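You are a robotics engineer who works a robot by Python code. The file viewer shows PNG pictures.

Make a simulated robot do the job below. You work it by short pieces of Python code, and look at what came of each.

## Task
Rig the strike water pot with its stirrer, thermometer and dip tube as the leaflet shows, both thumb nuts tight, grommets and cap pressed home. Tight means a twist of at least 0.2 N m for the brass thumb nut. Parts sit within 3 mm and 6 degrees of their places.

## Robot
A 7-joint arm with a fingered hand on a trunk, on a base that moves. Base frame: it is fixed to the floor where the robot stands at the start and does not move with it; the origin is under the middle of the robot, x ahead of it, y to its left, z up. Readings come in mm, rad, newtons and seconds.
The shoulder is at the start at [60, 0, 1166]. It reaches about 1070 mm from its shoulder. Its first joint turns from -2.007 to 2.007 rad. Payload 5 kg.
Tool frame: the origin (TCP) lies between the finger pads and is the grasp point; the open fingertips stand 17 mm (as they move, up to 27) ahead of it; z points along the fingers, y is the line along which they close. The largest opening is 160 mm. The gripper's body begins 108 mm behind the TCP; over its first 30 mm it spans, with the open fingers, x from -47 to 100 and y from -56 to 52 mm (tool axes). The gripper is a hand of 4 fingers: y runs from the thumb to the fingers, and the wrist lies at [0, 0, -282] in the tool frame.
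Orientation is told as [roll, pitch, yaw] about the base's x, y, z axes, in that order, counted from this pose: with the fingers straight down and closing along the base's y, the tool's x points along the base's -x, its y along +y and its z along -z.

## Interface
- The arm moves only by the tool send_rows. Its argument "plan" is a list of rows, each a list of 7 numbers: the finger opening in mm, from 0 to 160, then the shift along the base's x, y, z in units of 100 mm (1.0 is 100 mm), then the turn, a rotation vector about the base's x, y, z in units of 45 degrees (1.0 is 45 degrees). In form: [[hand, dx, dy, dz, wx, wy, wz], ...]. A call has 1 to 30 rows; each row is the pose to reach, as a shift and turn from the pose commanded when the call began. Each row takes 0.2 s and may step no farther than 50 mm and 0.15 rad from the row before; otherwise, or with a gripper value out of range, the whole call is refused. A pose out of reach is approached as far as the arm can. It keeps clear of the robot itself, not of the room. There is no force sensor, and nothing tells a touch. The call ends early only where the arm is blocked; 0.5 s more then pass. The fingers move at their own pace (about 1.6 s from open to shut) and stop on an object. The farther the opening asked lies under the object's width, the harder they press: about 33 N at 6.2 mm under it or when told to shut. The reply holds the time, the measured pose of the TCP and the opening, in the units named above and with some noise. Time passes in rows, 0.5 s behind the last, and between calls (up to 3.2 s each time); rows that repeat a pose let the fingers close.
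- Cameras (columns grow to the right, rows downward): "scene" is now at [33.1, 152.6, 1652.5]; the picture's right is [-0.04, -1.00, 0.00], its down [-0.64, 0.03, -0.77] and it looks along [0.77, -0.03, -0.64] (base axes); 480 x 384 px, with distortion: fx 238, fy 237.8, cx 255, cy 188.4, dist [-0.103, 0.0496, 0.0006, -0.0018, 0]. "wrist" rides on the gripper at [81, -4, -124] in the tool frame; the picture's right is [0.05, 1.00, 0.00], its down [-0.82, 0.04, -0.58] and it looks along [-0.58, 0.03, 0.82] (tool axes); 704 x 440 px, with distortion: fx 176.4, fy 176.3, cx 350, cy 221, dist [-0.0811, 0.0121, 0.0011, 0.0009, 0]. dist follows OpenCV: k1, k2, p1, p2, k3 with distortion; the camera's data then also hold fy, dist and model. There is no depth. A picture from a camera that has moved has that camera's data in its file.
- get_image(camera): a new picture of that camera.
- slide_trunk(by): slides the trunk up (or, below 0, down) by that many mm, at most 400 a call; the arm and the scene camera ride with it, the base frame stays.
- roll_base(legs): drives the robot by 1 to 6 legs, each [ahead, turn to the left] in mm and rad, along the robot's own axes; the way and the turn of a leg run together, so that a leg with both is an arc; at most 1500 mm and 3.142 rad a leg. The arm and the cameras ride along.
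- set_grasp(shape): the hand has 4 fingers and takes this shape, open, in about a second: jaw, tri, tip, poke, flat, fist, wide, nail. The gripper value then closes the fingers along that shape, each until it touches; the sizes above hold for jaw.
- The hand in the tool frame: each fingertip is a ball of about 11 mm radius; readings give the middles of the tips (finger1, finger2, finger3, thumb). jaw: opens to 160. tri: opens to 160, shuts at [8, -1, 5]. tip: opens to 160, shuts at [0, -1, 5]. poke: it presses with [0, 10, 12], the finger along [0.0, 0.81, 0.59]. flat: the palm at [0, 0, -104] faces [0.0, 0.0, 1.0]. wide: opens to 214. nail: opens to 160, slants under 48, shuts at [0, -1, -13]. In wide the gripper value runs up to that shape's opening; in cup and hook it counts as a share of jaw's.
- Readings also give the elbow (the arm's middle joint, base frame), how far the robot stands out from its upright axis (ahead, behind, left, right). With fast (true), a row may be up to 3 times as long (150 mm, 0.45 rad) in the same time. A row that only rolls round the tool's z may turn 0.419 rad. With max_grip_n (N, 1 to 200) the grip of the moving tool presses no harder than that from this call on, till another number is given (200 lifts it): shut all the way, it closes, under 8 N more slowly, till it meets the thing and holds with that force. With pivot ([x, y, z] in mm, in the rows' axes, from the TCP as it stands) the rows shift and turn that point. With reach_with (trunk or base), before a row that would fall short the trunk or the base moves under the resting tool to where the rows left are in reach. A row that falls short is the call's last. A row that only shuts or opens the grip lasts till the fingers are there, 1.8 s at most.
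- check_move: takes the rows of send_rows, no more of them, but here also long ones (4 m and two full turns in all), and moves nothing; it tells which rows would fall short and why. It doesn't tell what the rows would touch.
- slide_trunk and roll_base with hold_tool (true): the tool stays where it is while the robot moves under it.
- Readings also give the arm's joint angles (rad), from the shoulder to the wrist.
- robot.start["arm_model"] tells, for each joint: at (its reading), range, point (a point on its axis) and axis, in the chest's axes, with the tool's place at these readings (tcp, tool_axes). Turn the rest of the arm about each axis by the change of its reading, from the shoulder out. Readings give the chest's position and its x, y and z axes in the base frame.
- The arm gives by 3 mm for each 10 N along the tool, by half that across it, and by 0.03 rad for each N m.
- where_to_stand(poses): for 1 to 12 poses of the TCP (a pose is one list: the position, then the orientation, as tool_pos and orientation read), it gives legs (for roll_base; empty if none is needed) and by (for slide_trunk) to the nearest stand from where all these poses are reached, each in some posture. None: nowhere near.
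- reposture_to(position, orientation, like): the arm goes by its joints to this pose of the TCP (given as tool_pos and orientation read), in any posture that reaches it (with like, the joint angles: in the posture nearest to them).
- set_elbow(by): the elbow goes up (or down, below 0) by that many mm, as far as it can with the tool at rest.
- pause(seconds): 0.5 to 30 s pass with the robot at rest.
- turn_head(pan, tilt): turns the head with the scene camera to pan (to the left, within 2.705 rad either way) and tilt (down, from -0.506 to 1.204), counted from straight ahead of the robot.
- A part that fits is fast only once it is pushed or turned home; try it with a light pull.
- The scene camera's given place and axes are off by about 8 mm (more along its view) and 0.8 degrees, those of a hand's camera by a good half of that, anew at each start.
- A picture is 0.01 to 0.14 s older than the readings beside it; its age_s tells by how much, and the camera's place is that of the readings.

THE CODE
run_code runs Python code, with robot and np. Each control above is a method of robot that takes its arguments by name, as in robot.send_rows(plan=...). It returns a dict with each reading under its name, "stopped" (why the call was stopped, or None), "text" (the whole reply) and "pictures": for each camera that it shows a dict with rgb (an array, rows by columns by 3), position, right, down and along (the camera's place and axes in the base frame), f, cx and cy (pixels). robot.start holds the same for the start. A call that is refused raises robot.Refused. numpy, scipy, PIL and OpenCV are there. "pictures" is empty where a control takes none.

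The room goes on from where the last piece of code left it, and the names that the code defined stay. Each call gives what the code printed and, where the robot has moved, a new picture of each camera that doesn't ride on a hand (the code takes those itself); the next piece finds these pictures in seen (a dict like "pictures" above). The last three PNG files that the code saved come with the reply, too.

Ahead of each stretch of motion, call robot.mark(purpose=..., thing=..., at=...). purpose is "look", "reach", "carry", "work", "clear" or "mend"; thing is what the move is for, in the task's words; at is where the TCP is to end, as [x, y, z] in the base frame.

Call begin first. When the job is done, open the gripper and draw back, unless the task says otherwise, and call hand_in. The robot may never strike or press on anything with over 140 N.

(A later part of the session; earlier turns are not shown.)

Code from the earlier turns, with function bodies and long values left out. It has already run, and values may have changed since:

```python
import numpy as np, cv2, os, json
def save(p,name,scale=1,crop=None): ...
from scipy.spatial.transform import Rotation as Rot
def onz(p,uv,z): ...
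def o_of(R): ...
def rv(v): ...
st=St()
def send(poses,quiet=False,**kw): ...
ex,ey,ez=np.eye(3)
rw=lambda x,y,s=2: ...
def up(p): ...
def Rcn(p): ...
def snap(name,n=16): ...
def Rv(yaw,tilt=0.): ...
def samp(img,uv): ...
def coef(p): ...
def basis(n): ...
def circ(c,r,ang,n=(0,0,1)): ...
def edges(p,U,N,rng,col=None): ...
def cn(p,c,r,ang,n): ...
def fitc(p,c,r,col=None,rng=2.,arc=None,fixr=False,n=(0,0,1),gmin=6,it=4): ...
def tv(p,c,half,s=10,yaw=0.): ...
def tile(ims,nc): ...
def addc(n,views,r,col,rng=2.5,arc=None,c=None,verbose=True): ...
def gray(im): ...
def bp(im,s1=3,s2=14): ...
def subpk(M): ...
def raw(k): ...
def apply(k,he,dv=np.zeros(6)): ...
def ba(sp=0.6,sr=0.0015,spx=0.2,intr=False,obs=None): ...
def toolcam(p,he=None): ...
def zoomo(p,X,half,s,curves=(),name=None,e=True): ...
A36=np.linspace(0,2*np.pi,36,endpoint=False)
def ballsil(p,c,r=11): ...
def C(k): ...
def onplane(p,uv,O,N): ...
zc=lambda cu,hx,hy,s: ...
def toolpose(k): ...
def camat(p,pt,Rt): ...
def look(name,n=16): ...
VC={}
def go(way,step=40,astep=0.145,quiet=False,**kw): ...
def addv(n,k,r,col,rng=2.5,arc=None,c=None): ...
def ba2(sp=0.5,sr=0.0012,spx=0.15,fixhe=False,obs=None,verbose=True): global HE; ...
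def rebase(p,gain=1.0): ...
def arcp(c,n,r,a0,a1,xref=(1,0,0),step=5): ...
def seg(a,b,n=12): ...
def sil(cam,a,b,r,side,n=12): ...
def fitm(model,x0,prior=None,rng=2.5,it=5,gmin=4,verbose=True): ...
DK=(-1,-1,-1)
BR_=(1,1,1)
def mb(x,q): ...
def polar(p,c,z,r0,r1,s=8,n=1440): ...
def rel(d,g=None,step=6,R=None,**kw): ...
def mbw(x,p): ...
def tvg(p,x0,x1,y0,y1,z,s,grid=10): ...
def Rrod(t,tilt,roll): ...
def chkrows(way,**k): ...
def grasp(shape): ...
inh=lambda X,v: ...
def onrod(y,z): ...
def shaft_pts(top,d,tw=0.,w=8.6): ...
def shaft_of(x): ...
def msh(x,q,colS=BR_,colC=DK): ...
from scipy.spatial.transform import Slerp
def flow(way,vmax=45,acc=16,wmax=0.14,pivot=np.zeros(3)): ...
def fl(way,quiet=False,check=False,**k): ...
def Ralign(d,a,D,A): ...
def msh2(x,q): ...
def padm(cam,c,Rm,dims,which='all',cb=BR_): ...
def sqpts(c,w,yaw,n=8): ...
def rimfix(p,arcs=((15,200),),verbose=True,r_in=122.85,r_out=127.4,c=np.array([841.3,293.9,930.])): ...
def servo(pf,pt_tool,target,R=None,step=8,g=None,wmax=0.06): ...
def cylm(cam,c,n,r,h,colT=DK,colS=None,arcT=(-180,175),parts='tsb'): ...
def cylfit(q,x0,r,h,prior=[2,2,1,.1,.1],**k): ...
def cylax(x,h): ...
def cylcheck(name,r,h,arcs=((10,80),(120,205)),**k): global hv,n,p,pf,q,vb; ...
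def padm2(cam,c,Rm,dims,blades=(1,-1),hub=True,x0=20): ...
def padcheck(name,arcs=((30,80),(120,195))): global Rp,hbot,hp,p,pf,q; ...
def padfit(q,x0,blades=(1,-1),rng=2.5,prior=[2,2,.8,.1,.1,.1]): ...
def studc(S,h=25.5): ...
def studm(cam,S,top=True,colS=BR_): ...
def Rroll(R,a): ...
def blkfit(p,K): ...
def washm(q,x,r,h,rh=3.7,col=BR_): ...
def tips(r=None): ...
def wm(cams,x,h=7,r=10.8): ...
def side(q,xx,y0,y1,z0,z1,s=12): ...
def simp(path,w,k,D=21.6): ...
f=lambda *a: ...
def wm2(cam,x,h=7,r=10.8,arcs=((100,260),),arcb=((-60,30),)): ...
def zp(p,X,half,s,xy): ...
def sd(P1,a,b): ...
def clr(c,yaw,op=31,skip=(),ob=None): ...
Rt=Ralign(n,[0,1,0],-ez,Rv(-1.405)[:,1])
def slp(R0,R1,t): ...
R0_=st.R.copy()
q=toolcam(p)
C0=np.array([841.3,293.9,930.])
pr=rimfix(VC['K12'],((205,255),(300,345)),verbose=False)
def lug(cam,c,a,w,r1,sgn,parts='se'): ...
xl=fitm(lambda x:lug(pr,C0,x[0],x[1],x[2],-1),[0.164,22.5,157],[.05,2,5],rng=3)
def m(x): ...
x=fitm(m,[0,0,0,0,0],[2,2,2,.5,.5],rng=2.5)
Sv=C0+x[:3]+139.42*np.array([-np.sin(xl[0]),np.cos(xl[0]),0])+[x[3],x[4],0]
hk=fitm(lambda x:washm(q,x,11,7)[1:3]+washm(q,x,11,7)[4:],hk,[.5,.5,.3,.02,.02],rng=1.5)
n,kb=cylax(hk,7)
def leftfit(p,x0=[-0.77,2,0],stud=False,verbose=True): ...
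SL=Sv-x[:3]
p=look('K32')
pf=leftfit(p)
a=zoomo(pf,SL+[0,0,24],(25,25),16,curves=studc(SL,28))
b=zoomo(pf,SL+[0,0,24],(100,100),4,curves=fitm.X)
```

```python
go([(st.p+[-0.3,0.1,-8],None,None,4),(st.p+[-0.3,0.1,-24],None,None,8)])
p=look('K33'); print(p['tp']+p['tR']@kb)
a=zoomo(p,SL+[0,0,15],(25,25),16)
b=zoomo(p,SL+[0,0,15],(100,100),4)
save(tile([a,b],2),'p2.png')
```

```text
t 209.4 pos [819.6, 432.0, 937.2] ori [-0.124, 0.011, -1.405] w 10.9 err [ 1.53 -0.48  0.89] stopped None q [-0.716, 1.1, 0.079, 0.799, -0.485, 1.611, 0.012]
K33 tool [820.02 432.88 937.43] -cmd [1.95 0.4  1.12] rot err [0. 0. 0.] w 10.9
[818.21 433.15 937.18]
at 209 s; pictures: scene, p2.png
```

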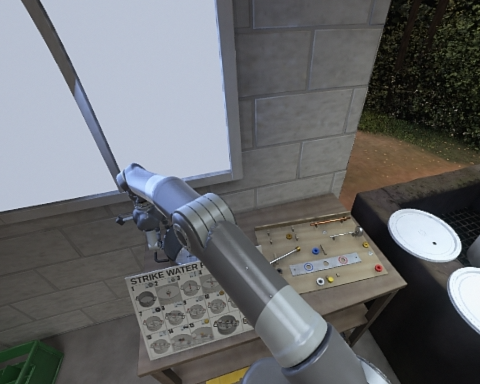

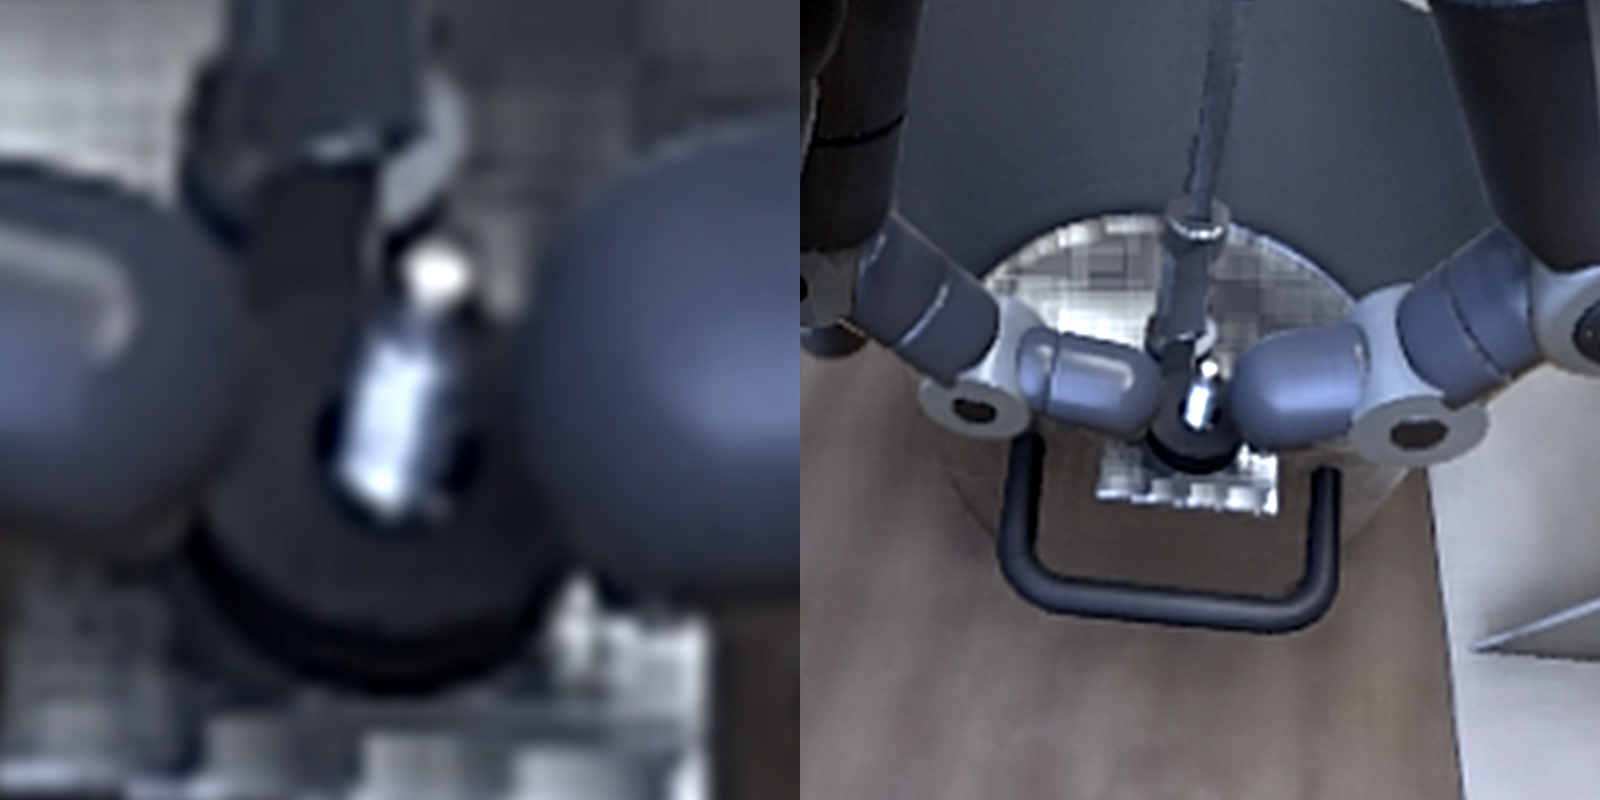

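```python
ims=[tvg(VC[k],640,850,-400,-50,772,3.2) for k in ['V1','K22','T3','K21']]
save(tile(ims[:2],1),'p1.png'); save(tile(ims[2:],1),'p2.png')
a=zoomo(VC['K21'],[765,-370,770],(24,18),16); b=zoomo(VC['K22'],[760,-372,770],(24,18),16); c=zoomo(VC['V1'],[725,-330,770],(24,18),16); d=zoomo(VC['K21'],[745,-223,770],(24,18),16)
save(tile([a,b,c,d],2),'p3.png')
```

```text
at 209 s; pictures: p1.png, p2.png, p3.png
```

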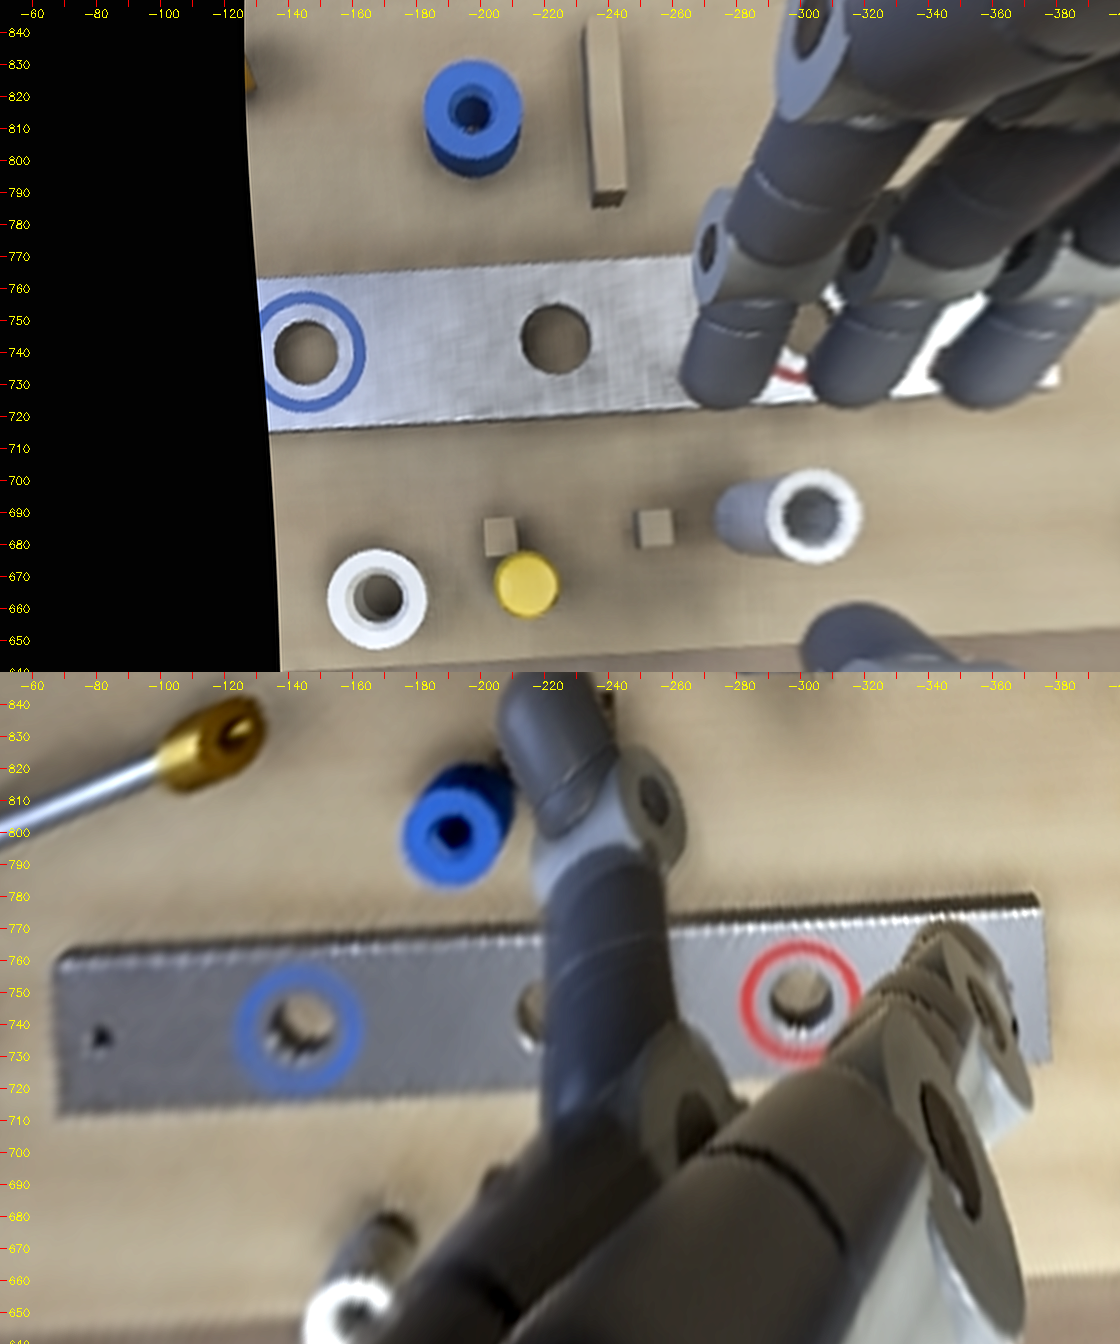

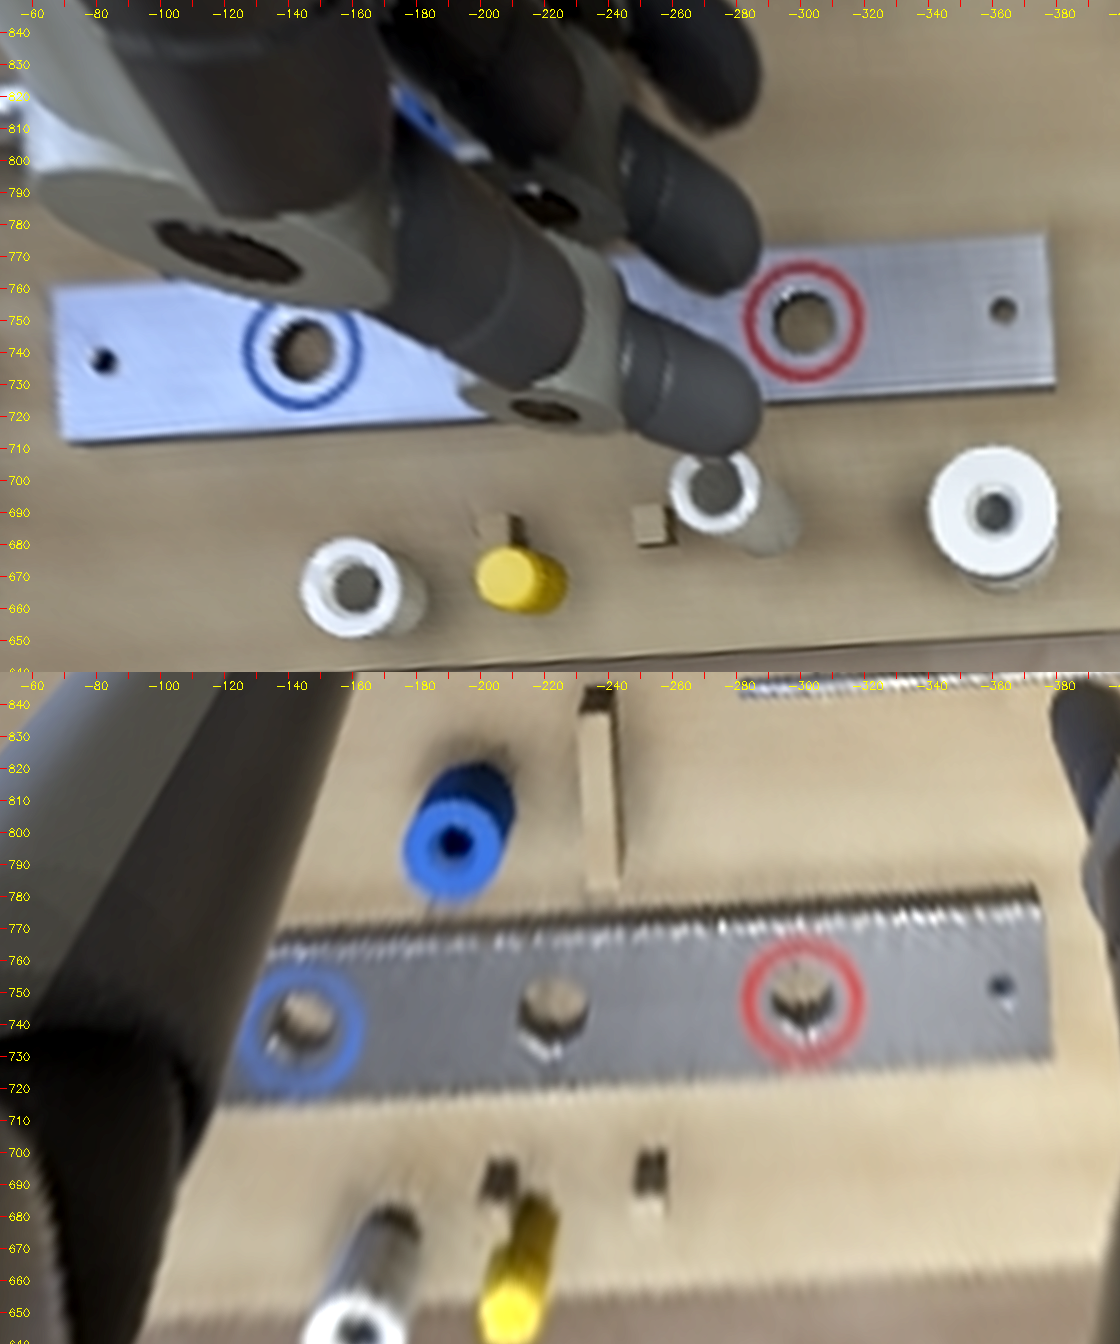

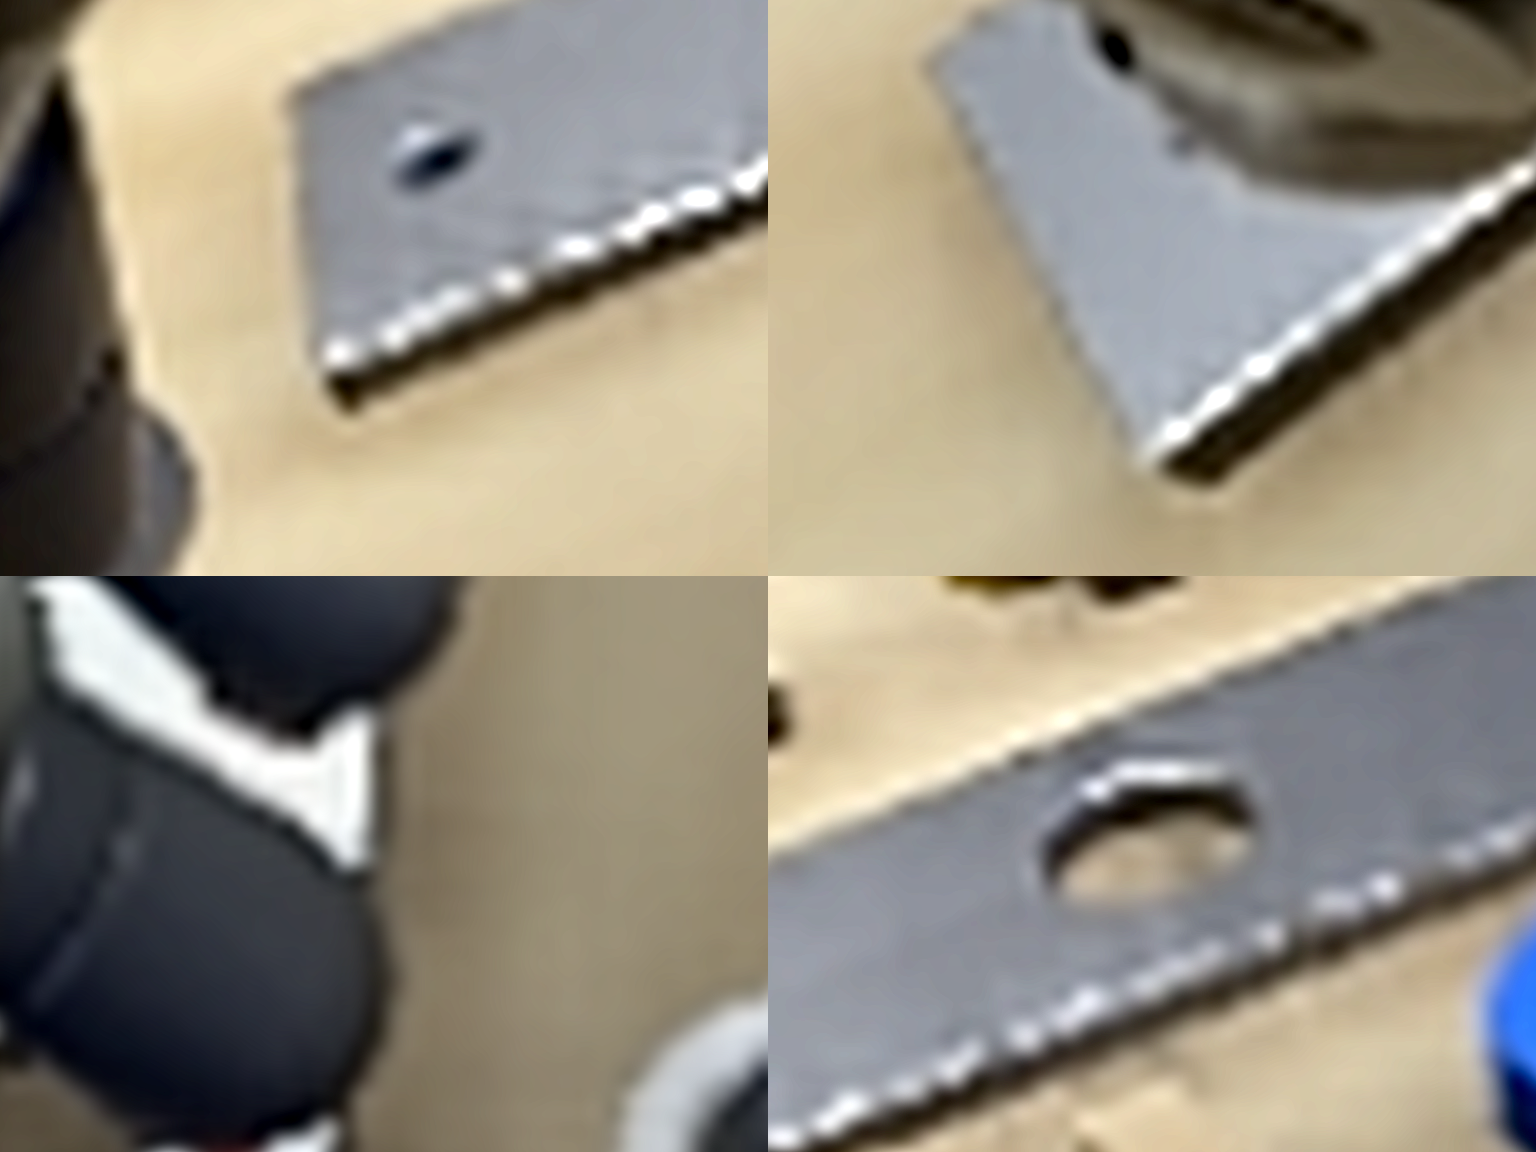

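```python
def bfr(x):  # centre, yaw -> frame; u toward red
    a=x[3]; u=np.array([np.sin(a),-np.cos(a),0]); v=np.array([np.cos(a),np.sin(a),0]); return np.array(x[:3]),u,v
def m(x):
    c,u,v=bfr(x); w,L,t=x[4:7]; o=[]
    V1_,K21,T3,K22,K6=[VC[k] for k in('V1','K21','T3','K22','K6')]
    o+=[(V1_,seg(c+v*w+u*-80,c+v*w+u*30,14),None,c),(V1_,seg(c-v*w+u*-80-ez*t,c-v*w+u*30-ez*t,14),None,c)]
    o+=[(V1_,arcp(c,ez,x[7],-170,170,step=12),None,c),(V1_,arcp(c-u*x[8],ez,x[9],-170,170,step=12),None,c-u*x[8])]
    o+=[(K21,seg(c-v*w+u*-80,c-v*w+u*145,20),BR_,c),(K21,seg(c+v*w+u*-80-ez*t,c+v*w+u*145-ez*t,20),BR_,c),(K21,seg(c+u*L-v*18,c+u*L+v*18,8),BR_,c)]
    o+=[(T3,seg(c+v*w+u*40,c+v*w+u*145,14),None,c),(T3,seg(c+u*L-v*18,c+u*L+v*18,8),None,c),(T3,seg(c-u*L-v*18,c-u*L+v*18,8),None,c),(T3,arcp(c+u*x[8],ez,x[9],-170,170,step=12),None,c+u*x[8])]
    o+=[(K22,seg(c-v*w+u*-145,c-v*w+u*-20,20),BR_,c),(K22,seg(c+v*w+u*-145-ez*t,c+v*w+u*-10-ez*t,20),BR_,c),(K22,seg(c-u*L-v*18,c-u*L+v*18,8),BR_,c)]
    return o
xb=fitm(m,[744.5,-223.4,773,0.057,23.5,155,6,11,78,10],[2,2,2,.02,2,3,2,1,1,1],rng=1.5)
c,u,v=bfr(xb)
ims=[zoomo(VC[k],c+u*s_*139.5,(14,14),14,curves=[circ(c+u*s_*139.5,4,A36[::2])]) for k,s_ in(('T3',1),('T3',-1),('K21',1),('K22',-1),('K6',-1),('K16',1))]
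save(tile(ims,3),'p1.png')
```

```text
x [744.191, -223.537, 772.906, 0.057, 23.121, 154.78, 6.298, 11.119, 77.943, 10.126] sd [0.04, 0.04, 0.08, 0.0, 0.07, 0.11, 0.16, 0.05, 0.05, 0.03]
  res ['-0.23/0.09(14/14)', '0.59/0.09(14/14)', '0.05/0.31(29/29)', '-0.03/0.20(29/29)', '-0.04/0.15(20/20)', '0.01/0.15(20/20)', '0.35/0.11(8/8)', '0.03/0.06(10/14)', '-0.08/0.18(8/8)', '-0.07/0.07(8/8)', '0.02/0.16(29/29)', '-0.06/0.08(20/20)', '-0.05/0.07(20/20)', '-0.42/0.11(8/8)']
at 209 s; pictures: p1.png
```

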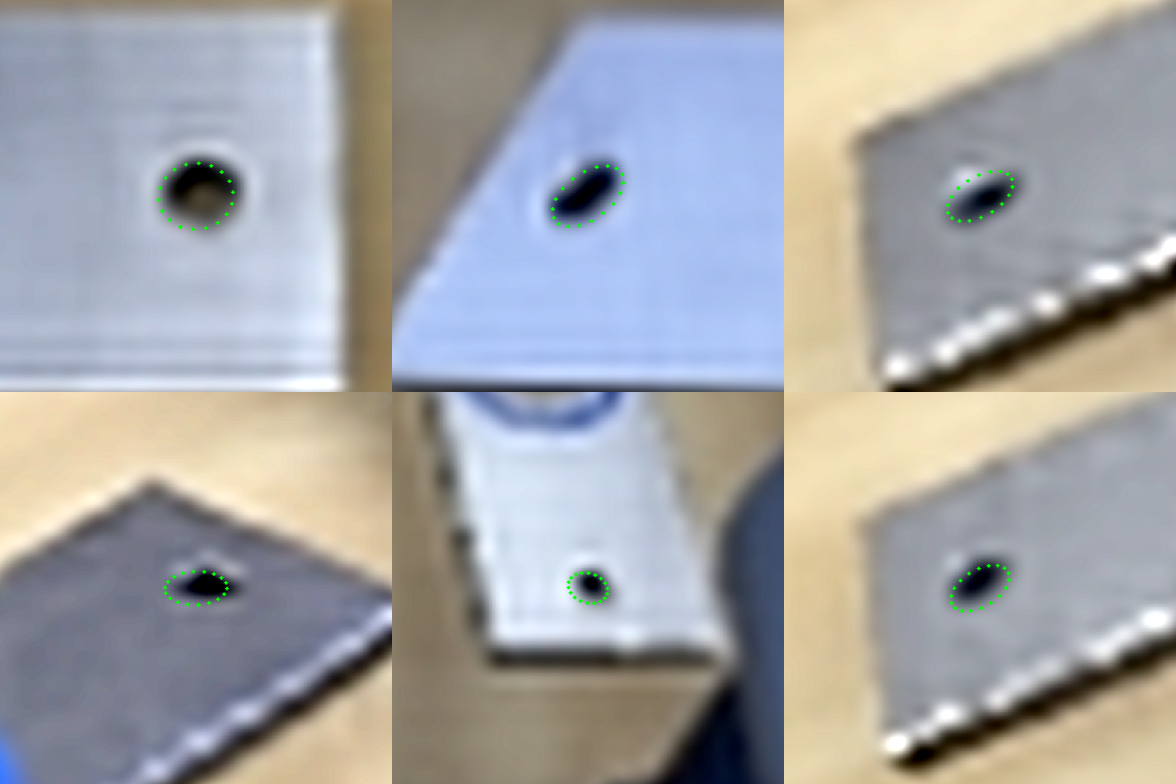

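```python
robot.mark(purpose='clear',thing='rubber washer on left stud',at=[819,432,975])
p0=st.p.copy(); R0_=st.R.copy()
send([(p0+[0,0,-1.5],R0_,0),(p0+[0,0,-1.5],R0_,34),(p0+[0,0,-1],R0_,34),(p0+[0,0,12],R0_,34),(p0+[0,0,38],R0_,40)],quiet=True)
p=look('K34',8); a=zoomo(p,SL+[0,0,10],(40,40),8)
bc,bu,bv=bfr(xb); Rq=Rv(-np.pi*1.5+0.057); print(Rq[:,1],bv)
G1=bc+bu*51; G1[2]=800
robot.mark(purpose='reach',thing='bridge',at=[G1[0],G1[1],768.5])
Ry=lambda y:Rv(y)
fl([([838,320,1022],Rv(-1.95),47),([850,70,1010],Rv(-2.95),47),([795,-165,900],Rv(-4.0),47),(G1+[3,8,25],Rv(-4.6),47),(G1-Rq@[0,-1.2,0],Rq,47)],check=True)
p=look('G1'); print(st.last['fingertips']); save(up(p),'p1.png',2); save(a,'p2.png')
```

```text
K34 tool [819.53 432.72 976.75] -cmd [1.45 0.23 2.44] rot err [ 0. -0.  0.] w 38.3
[-1.   -0.06  0.  ] [1.   0.06 0.  ]
Traceback (most recent call last):
  File "code131", line 9, in <module>
    fl([([838,320,1022],Rv(-1.95),47),([850,70,1010],Rv(-2.95),47),([795,-165,900],Rv(-4.0),47),(G1+[3,8,25],Rv(-4.6),47),(G1-Rq@[0,-1.2,0],Rq,47)],check=True)
    ~~^^^^^^^^^^^^^^^^^^^^^^^^^^^^^^^^^^^^^^^^^^^^^^^^^^^^^^^^^^^^^^^^^^^^^^^^^^^^^^^^^^^^^^^^^^^^^^^^^^^^^^^^^^^^^^^^^^^^^^^^^^^^^^^^^^^^^^^^^^^^^^^^^^^^^^^^^
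  File "code51", line 21, in fl
    assert tx.startswith('every row'),tx
           ~~~~~~~~~~~~~^^^^^^^^^^^^^
AssertionError: would fall short: row 24, 25, 26 (row 24: joint 7 at its end (1 is at the shoulder); short by 1.0 mm and 0.192 rad; another posture of the arm reaches the last pose; with reach_with the robot looks for a place from which the rows are in reach)
fingertips at the last pose, as now bent (base frame): [[624.0, -311.0, 816.0], [717.0, -276.0, 814.0], [620.0, -251.0, 817.0], [779.0, -272.0, 816.0]]
at 212 s; pictures: scene
```

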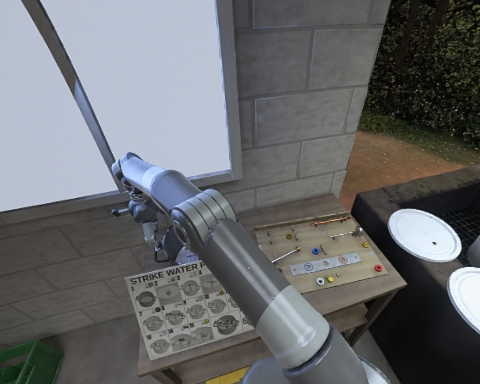

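```python
save(a,'p2.png')
am=robot.start['arm_model']; print(am)
print(st.last['text'])
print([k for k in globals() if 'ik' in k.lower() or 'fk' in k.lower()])
```

```text
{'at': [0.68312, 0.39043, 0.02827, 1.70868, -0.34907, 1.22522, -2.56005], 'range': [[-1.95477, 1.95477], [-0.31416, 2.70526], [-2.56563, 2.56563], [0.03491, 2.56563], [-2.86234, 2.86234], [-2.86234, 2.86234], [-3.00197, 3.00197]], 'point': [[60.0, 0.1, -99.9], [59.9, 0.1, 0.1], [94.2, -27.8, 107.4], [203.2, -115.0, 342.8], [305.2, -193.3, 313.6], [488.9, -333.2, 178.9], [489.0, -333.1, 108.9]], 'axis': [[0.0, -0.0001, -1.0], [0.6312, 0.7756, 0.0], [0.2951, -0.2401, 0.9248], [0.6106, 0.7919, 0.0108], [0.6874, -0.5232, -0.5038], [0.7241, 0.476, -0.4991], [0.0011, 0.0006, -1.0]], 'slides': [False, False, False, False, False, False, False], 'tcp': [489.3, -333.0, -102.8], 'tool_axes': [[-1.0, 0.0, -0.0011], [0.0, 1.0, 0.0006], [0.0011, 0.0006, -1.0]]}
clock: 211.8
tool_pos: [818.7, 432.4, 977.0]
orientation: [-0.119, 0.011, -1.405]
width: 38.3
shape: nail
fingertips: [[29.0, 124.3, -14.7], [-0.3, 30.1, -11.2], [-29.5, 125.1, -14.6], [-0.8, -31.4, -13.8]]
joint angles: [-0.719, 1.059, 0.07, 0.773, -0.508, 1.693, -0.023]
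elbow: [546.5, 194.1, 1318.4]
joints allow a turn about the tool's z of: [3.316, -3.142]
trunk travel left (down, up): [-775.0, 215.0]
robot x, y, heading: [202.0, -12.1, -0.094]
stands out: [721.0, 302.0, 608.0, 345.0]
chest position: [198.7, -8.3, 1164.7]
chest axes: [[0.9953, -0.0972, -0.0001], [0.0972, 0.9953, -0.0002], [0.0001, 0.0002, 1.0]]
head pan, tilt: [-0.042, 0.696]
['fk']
at 212 s; pictures: p2.png
```

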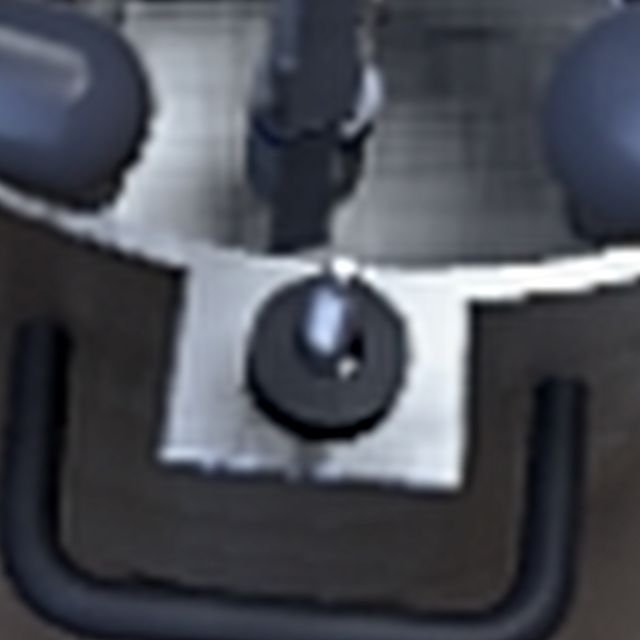

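```python
def to_plan(poses):
    out=[]; last=np.zeros(3)
    for q_,Q,h in poses:
        w=Rot.from_matrix(Q@st.R.T).as_rotvec(); a=np.linalg.norm(w)
        if a>1e-6:
            w=min([w*(a+2*np.pi*k)/a for k in(-1,0,1)],key=lambda z:np.linalg.norm(z-last))
        last=w; out.append([float(h)]+list(map(float,(q_-st.p)/100))+list(map(float,w/(np.pi/4))))
    return out
fl([([838,320,1022],Rv(-1.95),47),([850,70,1010],Rv(-2.95),47),([795,-165,900],Rv(-4.0),47),(G1+[3,8,25],Rv(-4.6),47),(G1-Rq@[0,-1.2,0],Rq,47)],check=True)
p=look('G1'); print(st.last['fingertips']); save(up(p),'p1.png',2)
```

```text
t 217.2 pos [747.0, -272.9, 801.3] ori [-0.005, 0.004, 1.628] w 48.3 err [1.11 1.62 1.3 ] stopped None q [-0.044, 0.927, -0.562, 1.763, 0.546, 0.782, 1.84]
G1 tool [ 747.04 -272.88  801.06] -cmd [1.15 1.64 1.06] rot err [-0.   -0.01 -0.  ] w 48.3
[[29.0, 124.3, -14.7], [-0.4, 33.7, -12.5], [-29.5, 125.1, -14.6], [-0.5, -35.7, -13.8]]
at 217 s; pictures: scene, p1.png
```

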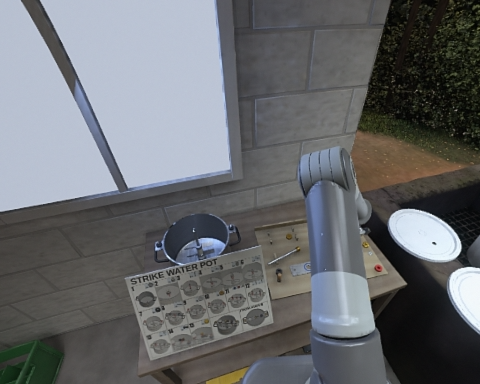

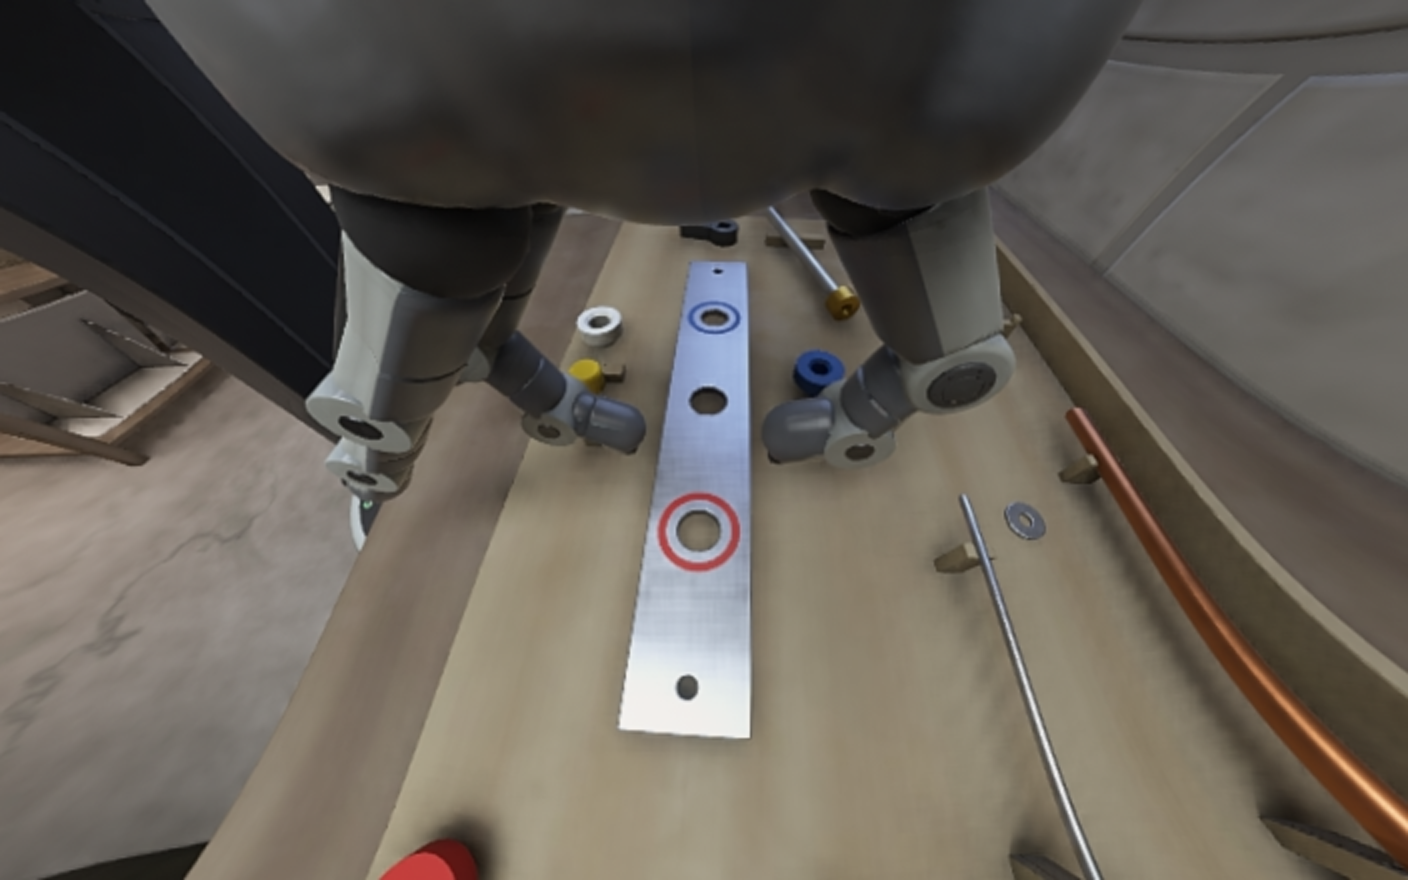

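```python
BW,BL,BT=23.12,154.8,6.3
def brm(q,x,gap=22,ends=True,holes=(-78,0,78),ex_=None):
    c=np.array(x[:3]); Rm=rv(x[3:6]); u,v,w=Rm.T; o=[]
    w_,L_=(BW,BL) if len(x)<7 else x[6:8]
    u0=-c[0]
    for s_ in(1,-1):
        for a0,a1 in((-150,u0-gap-20),(u0+gap,min(150,u0+128))):
            if a1-a0>10: o.append((q,seg(c+u*a0+v*w_*s_,c+u*a1+v*w_*s_,16),None,c+u*(a0+a1)/2))
    if ends:
        o.append((q,seg(c-u*L_-v*18,c-u*L_+v*18,8),None,c))
        if c[0]+BL<128: o.append((q,seg(c+u*L_-v*18,c+u*L_+v*18,8),None,c))
    for h in holes: o.append((q,arcp(c+u*h,w,11.12 if h==0 else 10.13,-170,170,u,12),None,c+u*h))
    for h in holes:
        if h: o+=[(q,arcp(c+u*h,w,r_,-170,170,u,10),None,c+u*h) for r_ in RING]
    return o
q=toolcam(p); c0=inh(bc,p); print(c0)
RING=()
hb=fitm(lambda x:brm(q,x),list(c0)+[0,0,0],[3,3,3,.05,.05,.05],rng=2.5)
cR=hb[:3]+rv(hb[3:6])[:,0]*78; nn=rv(hb[3:6])[:,2]
xr_=fitm(lambda x:[(q,arcp(cR,nn,r_,-170,170,ex,10),None,cR) for r_ in x],[15.5,19],[2,2],rng=1.2); RING=tuple(xr_)
hb=fitm(lambda x:brm(q,x),hb,[3,3,3,.05,.05,.05],rng=1.5)
print(p['tp']+p['tR']@hb[:3], p['tR']@rv(hb[3:6]))
zoomo(q,hb[:3]+[40,0,0],(70,130),4,curves=fitm.X,name='p1.png');
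```

```text
[-49.52   0.18  28.  ]
x [-50.408, 0.094, 27.288, -0.002, -0.002, 0.004] sd [0.06, 0.04, 0.1, 0.01, 0.0, 0.0]
  res ['-0.23/0.24(16/16)', '-0.27/0.20(16/16)', '-0.27/0.16(16/16)', '-0.36/0.12(16/16)', '-0.11/0.19(8/8)', '0.36/0.13(8/8)', '0.18/0.15(29/29)', '0.17/0.19(29/29)', '-0.11/0.22(29/29)']
x [15.092, 18.763] sd [0.04, 0.04]
  res ['-0.02/0.14(35/35)', '-0.01/0.13(35/35)']
x [-50.435, 0.136, 27.14, -0.002, -0.003, 0.003] sd [0.05, 0.03, 0.08, 0.01, 0.0, 0.0]
  res ['-0.13/0.25(16/16)', '-0.31/0.20(16/16)', '-0.32/0.16(16/16)', '-0.32/0.10(16/16)', '0.02/0.19(8/8)', '0.34/0.13(8/8)', '0.19/0.21(29/29)', '0.15/0.21(29/29)', '-0.12/0.26(29/29)', '0.04/0.09(35/35)', '-0.02/0.18(35/35)', '0.01/0.12(35/35)', '0.02/0.12(35/35)']
[ 744.18 -222.61  773.76] [[ 0.05 -1.    0.  ]
 [-1.   -0.05 -0.  ]
 [ 0.   -0.   -1.  ]]
at 217 s; pictures: p1.png
```

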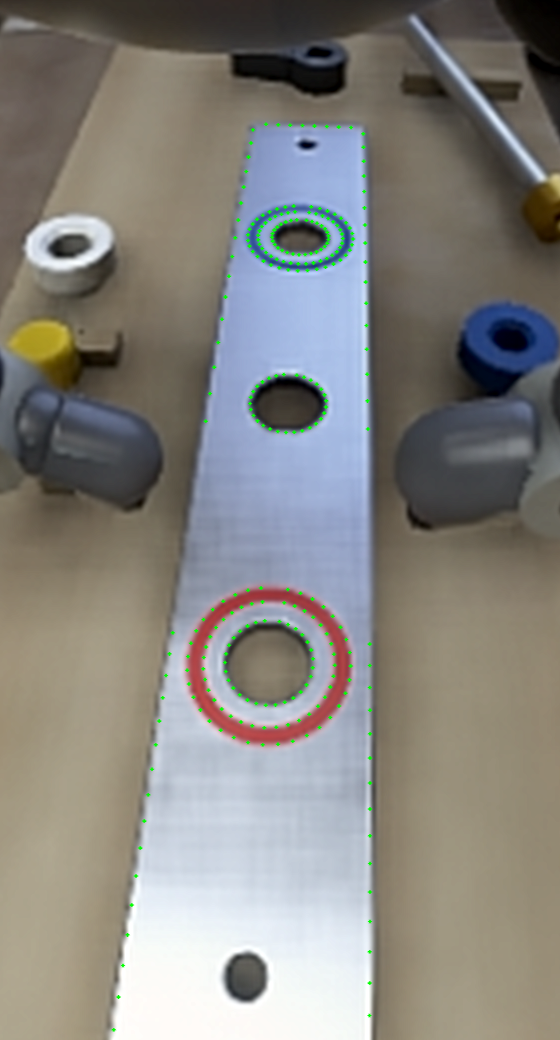

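```python
BW=23.35
Rq2=p['tR']@rv(hb[3:6]); dR=Rq2@p['tR'].T; Rq=dR@st.R
T=st.p+[0.3,-1.0,-32.6]
go([(T+[0,0,8],Rq,None,13),(T,Rq,None,5)])
p=look('G2'); q=toolcam(p); print(st.last['fingertips'])
hb=fitm(lambda x:brm(q,x,gap=26,holes=(-78,78)),[-51.4,0,-4.5,0,0,0],[3,3,3,.05,.05,.05],rng=2.5)
a=zoomo(q,hb[:3]+[40,0,0],(130,130),4,curves=fitm.X,name='p1.png');
```

```text
t 218.4 pos [745.3, -275.1, 768.8] ori [0.003, -0.006, 1.628] w 48.3 err [-0.89  0.42  1.4 ] stopped None q [-0.012, 0.99, -0.529, 1.731, 0.585, 0.754, 1.824]
G2 tool [ 746.17 -274.98  769.31] -cmd [-0.01  0.55  1.91] rot err [0. 0. 0.] w 48.3
[[29.0, 124.3, -14.7], [-0.4, 33.7, -12.5], [-29.5, 125.1, -14.6], [-0.5, -35.7, -13.8]]
x [-51.834, -0.486, -3.38, 0.003, 0.004, 0.005] sd [0.03, 0.03, 0.05, 0.0, 0.0, 0.0]
  res ['0.04/0.28(16/16)', '-0.03/0.25(16/16)', '-0.12/0.18(16/16)', '-0.12/0.25(16/16)', '-0.06/0.36(8/8)', '0.15/0.16(8/8)', '0.21/0.26(29/29)', '-0.17/0.28(29/29)', '0.06/0.14(35/35)', '-0.01/0.17(35/35)', '-0.03/0.12(35/35)', '-0.08/0.15(35/35)']
at 218 s; pictures: scene, p1.png
```

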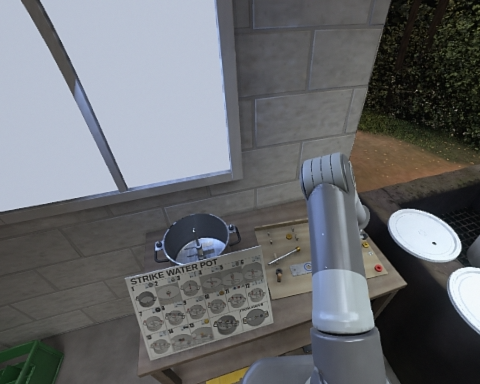

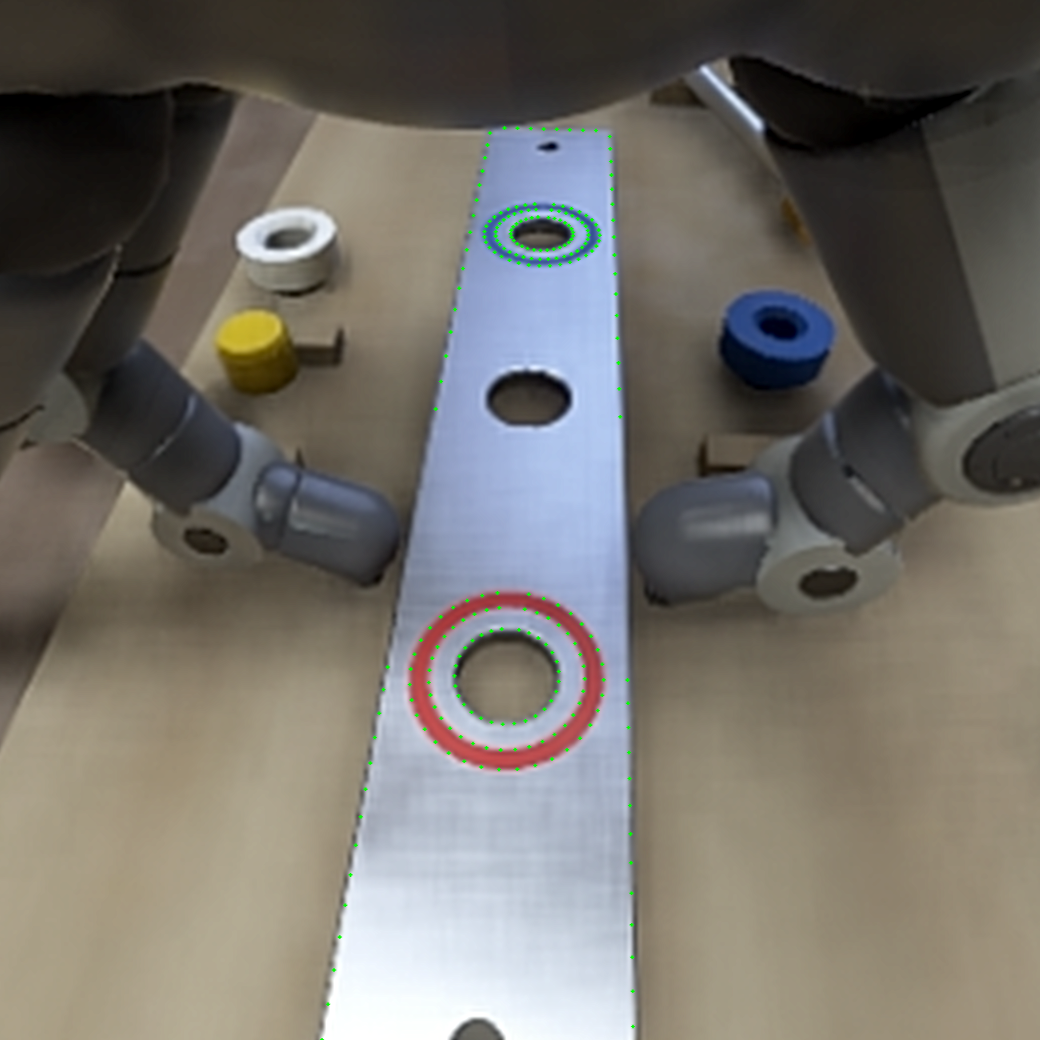

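```python
robot.mark(purpose='work',thing='bridge, slide its middle clear of the blocks',at=[749,-323,768])
p0=st.p+[0,0,-1.6]
send([(p0,Rq,47),(p0,Rq,0)]+[(p0+bu*d,Rq,0) for d in(5,16,30,42,48)],max_grip_n=12)
p=look('G3'); q=toolcam(p); print(st.last['fingertips'])
hb=fitm(lambda x:brm(q,x,gap=26,holes=(-78,78)),[-51.8,-1,-4.5,0,0,0],[3,3,3,.05,.05,.05],rng=2.5); print(p['tp']+p['tR']@hb[:3])
a=zoomo(q,hb[:3]+[60,0,0],(170,140),4,curves=fitm.X,name='p1.png');
```

```text
t 220.7 pos [749.4, -321.4, 768.4] ori [0.005, -0.005, 1.629] w 40.4 err [0.49 2.05 2.6 ] stopped None q [0.068, 1.033, -0.539, 1.635, 0.548, 0.817, 1.777]
G3 tool [ 749.12 -321.31  768.77] -cmd [0.21 2.14 2.97] rot err [0. 0. 0.] w 40.4
[[30.5, 117.1, -9.1], [-0.6, 31.8, -13.0], [-29.7, 115.6, -7.5], [-0.1, -31.9, -13.6]]
x [-52.991, -0.117, -4.154, 0.008, 0.005, 0.003] sd [0.03, 0.03, 0.05, 0.0, 0.0, 0.0]
  res ['0.03/0.23(15/16)', '-0.15/0.19(16/16)', '-0.09/0.16(16/16)', '-0.12/0.25(16/16)', '-0.15/0.43(8/8)', '0.15/0.21(8/8)', '0.22/0.29(29/29)', '-0.15/0.28(29/29)', '0.02/0.12(35/35)', '0.01/0.13(35/35)', '0.00/0.13(35/35)', '-0.03/0.11(35/35)']
[ 746.16 -268.43  773.31]
at 221 s; pictures: scene, p1.png
```

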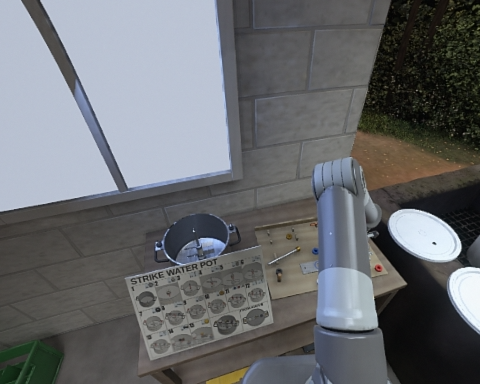

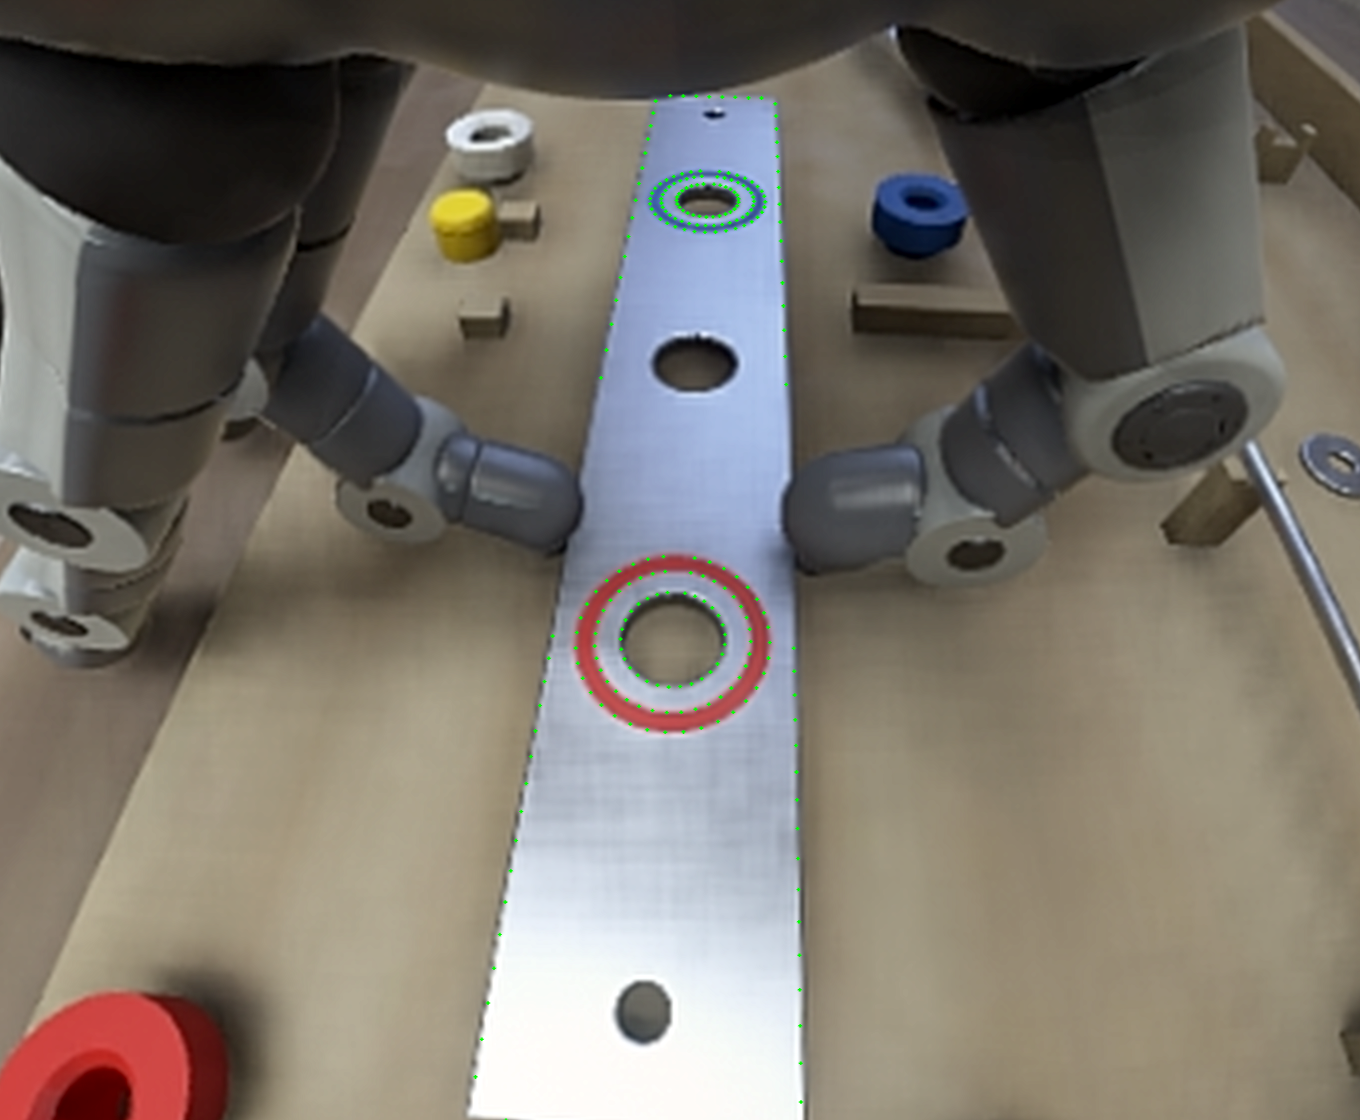

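```python
Xc=hb[:3]+[60,0,0]
for xy,zz in(((460,338),2.1),((503,338),2.1),((853,334),2.1),((1000,340),2.1)):
    uv=zp(q,Xc,(170,140),4,xy); print(onz(q,uv,zz))
# DIP disc of finger2: face centre; axis at z=-12
print(onz(q,zp(q,Xc,(170,140),4,(390,513)),-13), onz(q,zp(q,Xc,(170,140),4,(978,552)),-15))
```

```text
[-66.29  66.42   2.1 ]
[-66.78  54.17   2.1 ]
[-74.05 -43.93   2.1 ]
[-74.77 -86.05   2.1 ]
[  4.78  59.41 -13.  ] [  8.91 -58.45 -15.  ]
at 221 s; pictures: none, as the robot has not moved
```

```python
p0=st.p+bu*4
robot.mark(purpose='reach',thing='bridge, at its middle',at=[746,-272,768])
p1_=p0-bu*55.5
send([(p0,Rq,0),(p0,Rq,47),(p0-bu*6,Rq,47),(p0-bu*22,Rq,47),(p0-bu*40,Rq,47),(p0-bu*51,Rq,47),(p1_,Rq,47)])
p=look('G4'); q=toolcam(p); print(st.last['fingertips'])
hb=fitm(lambda x:brm(q,x,gap=26,holes=(-78,78)),[0,0,-4.5,0,0,0],[3,3,3,.05,.05,.05],rng=3.5); print(p['tp']+p['tR']@hb[:3])
a=zoomo(q,hb[:3]+[10,0,0],(170,140),4,curves=fitm.X,name='p1.png');
```

```text
t 223.4 pos [746.9, -272.4, 768.4] ori [0.001, -0.006, 1.628] w 48.0 err [ 0.91 -0.37  2.6 ] stopped None q [-0.021, 0.995, -0.532, 1.733, 0.595, 0.752, 1.822]
G4 tool [ 746.94 -272.14  767.56] -cmd [ 0.95 -0.11  1.76] rot err [0. 0. 0.] w 48.0
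[[29.7, 125.7, -15.7], [-0.2, 34.0, -12.0], [-30.1, 124.1, -14.3], [0.5, -36.4, -14.5]]
x [-0.745, 1.107, -5.95, 0.006, 0.006, 0.003] sd [0.02, 0.02, 0.06, 0.0, 0.0, 0.0]
  res ['0.07/0.26(16/16)', '-0.05/0.18(16/16)', '-0.06/0.16(16/16)', '-0.05/0.20(15/16)', '0.15/0.16(8/8)', '0.24/0.29(29/29)', '-0.06/0.19(29/29)', '-0.05/0.13(35/35)', '-0.02/0.18(35/35)', '0.15/0.13(35/35)', '-0.04/0.12(35/35)']
[ 745.81 -271.49  773.52]
at 223 s; pictures: scene, p1.png
```

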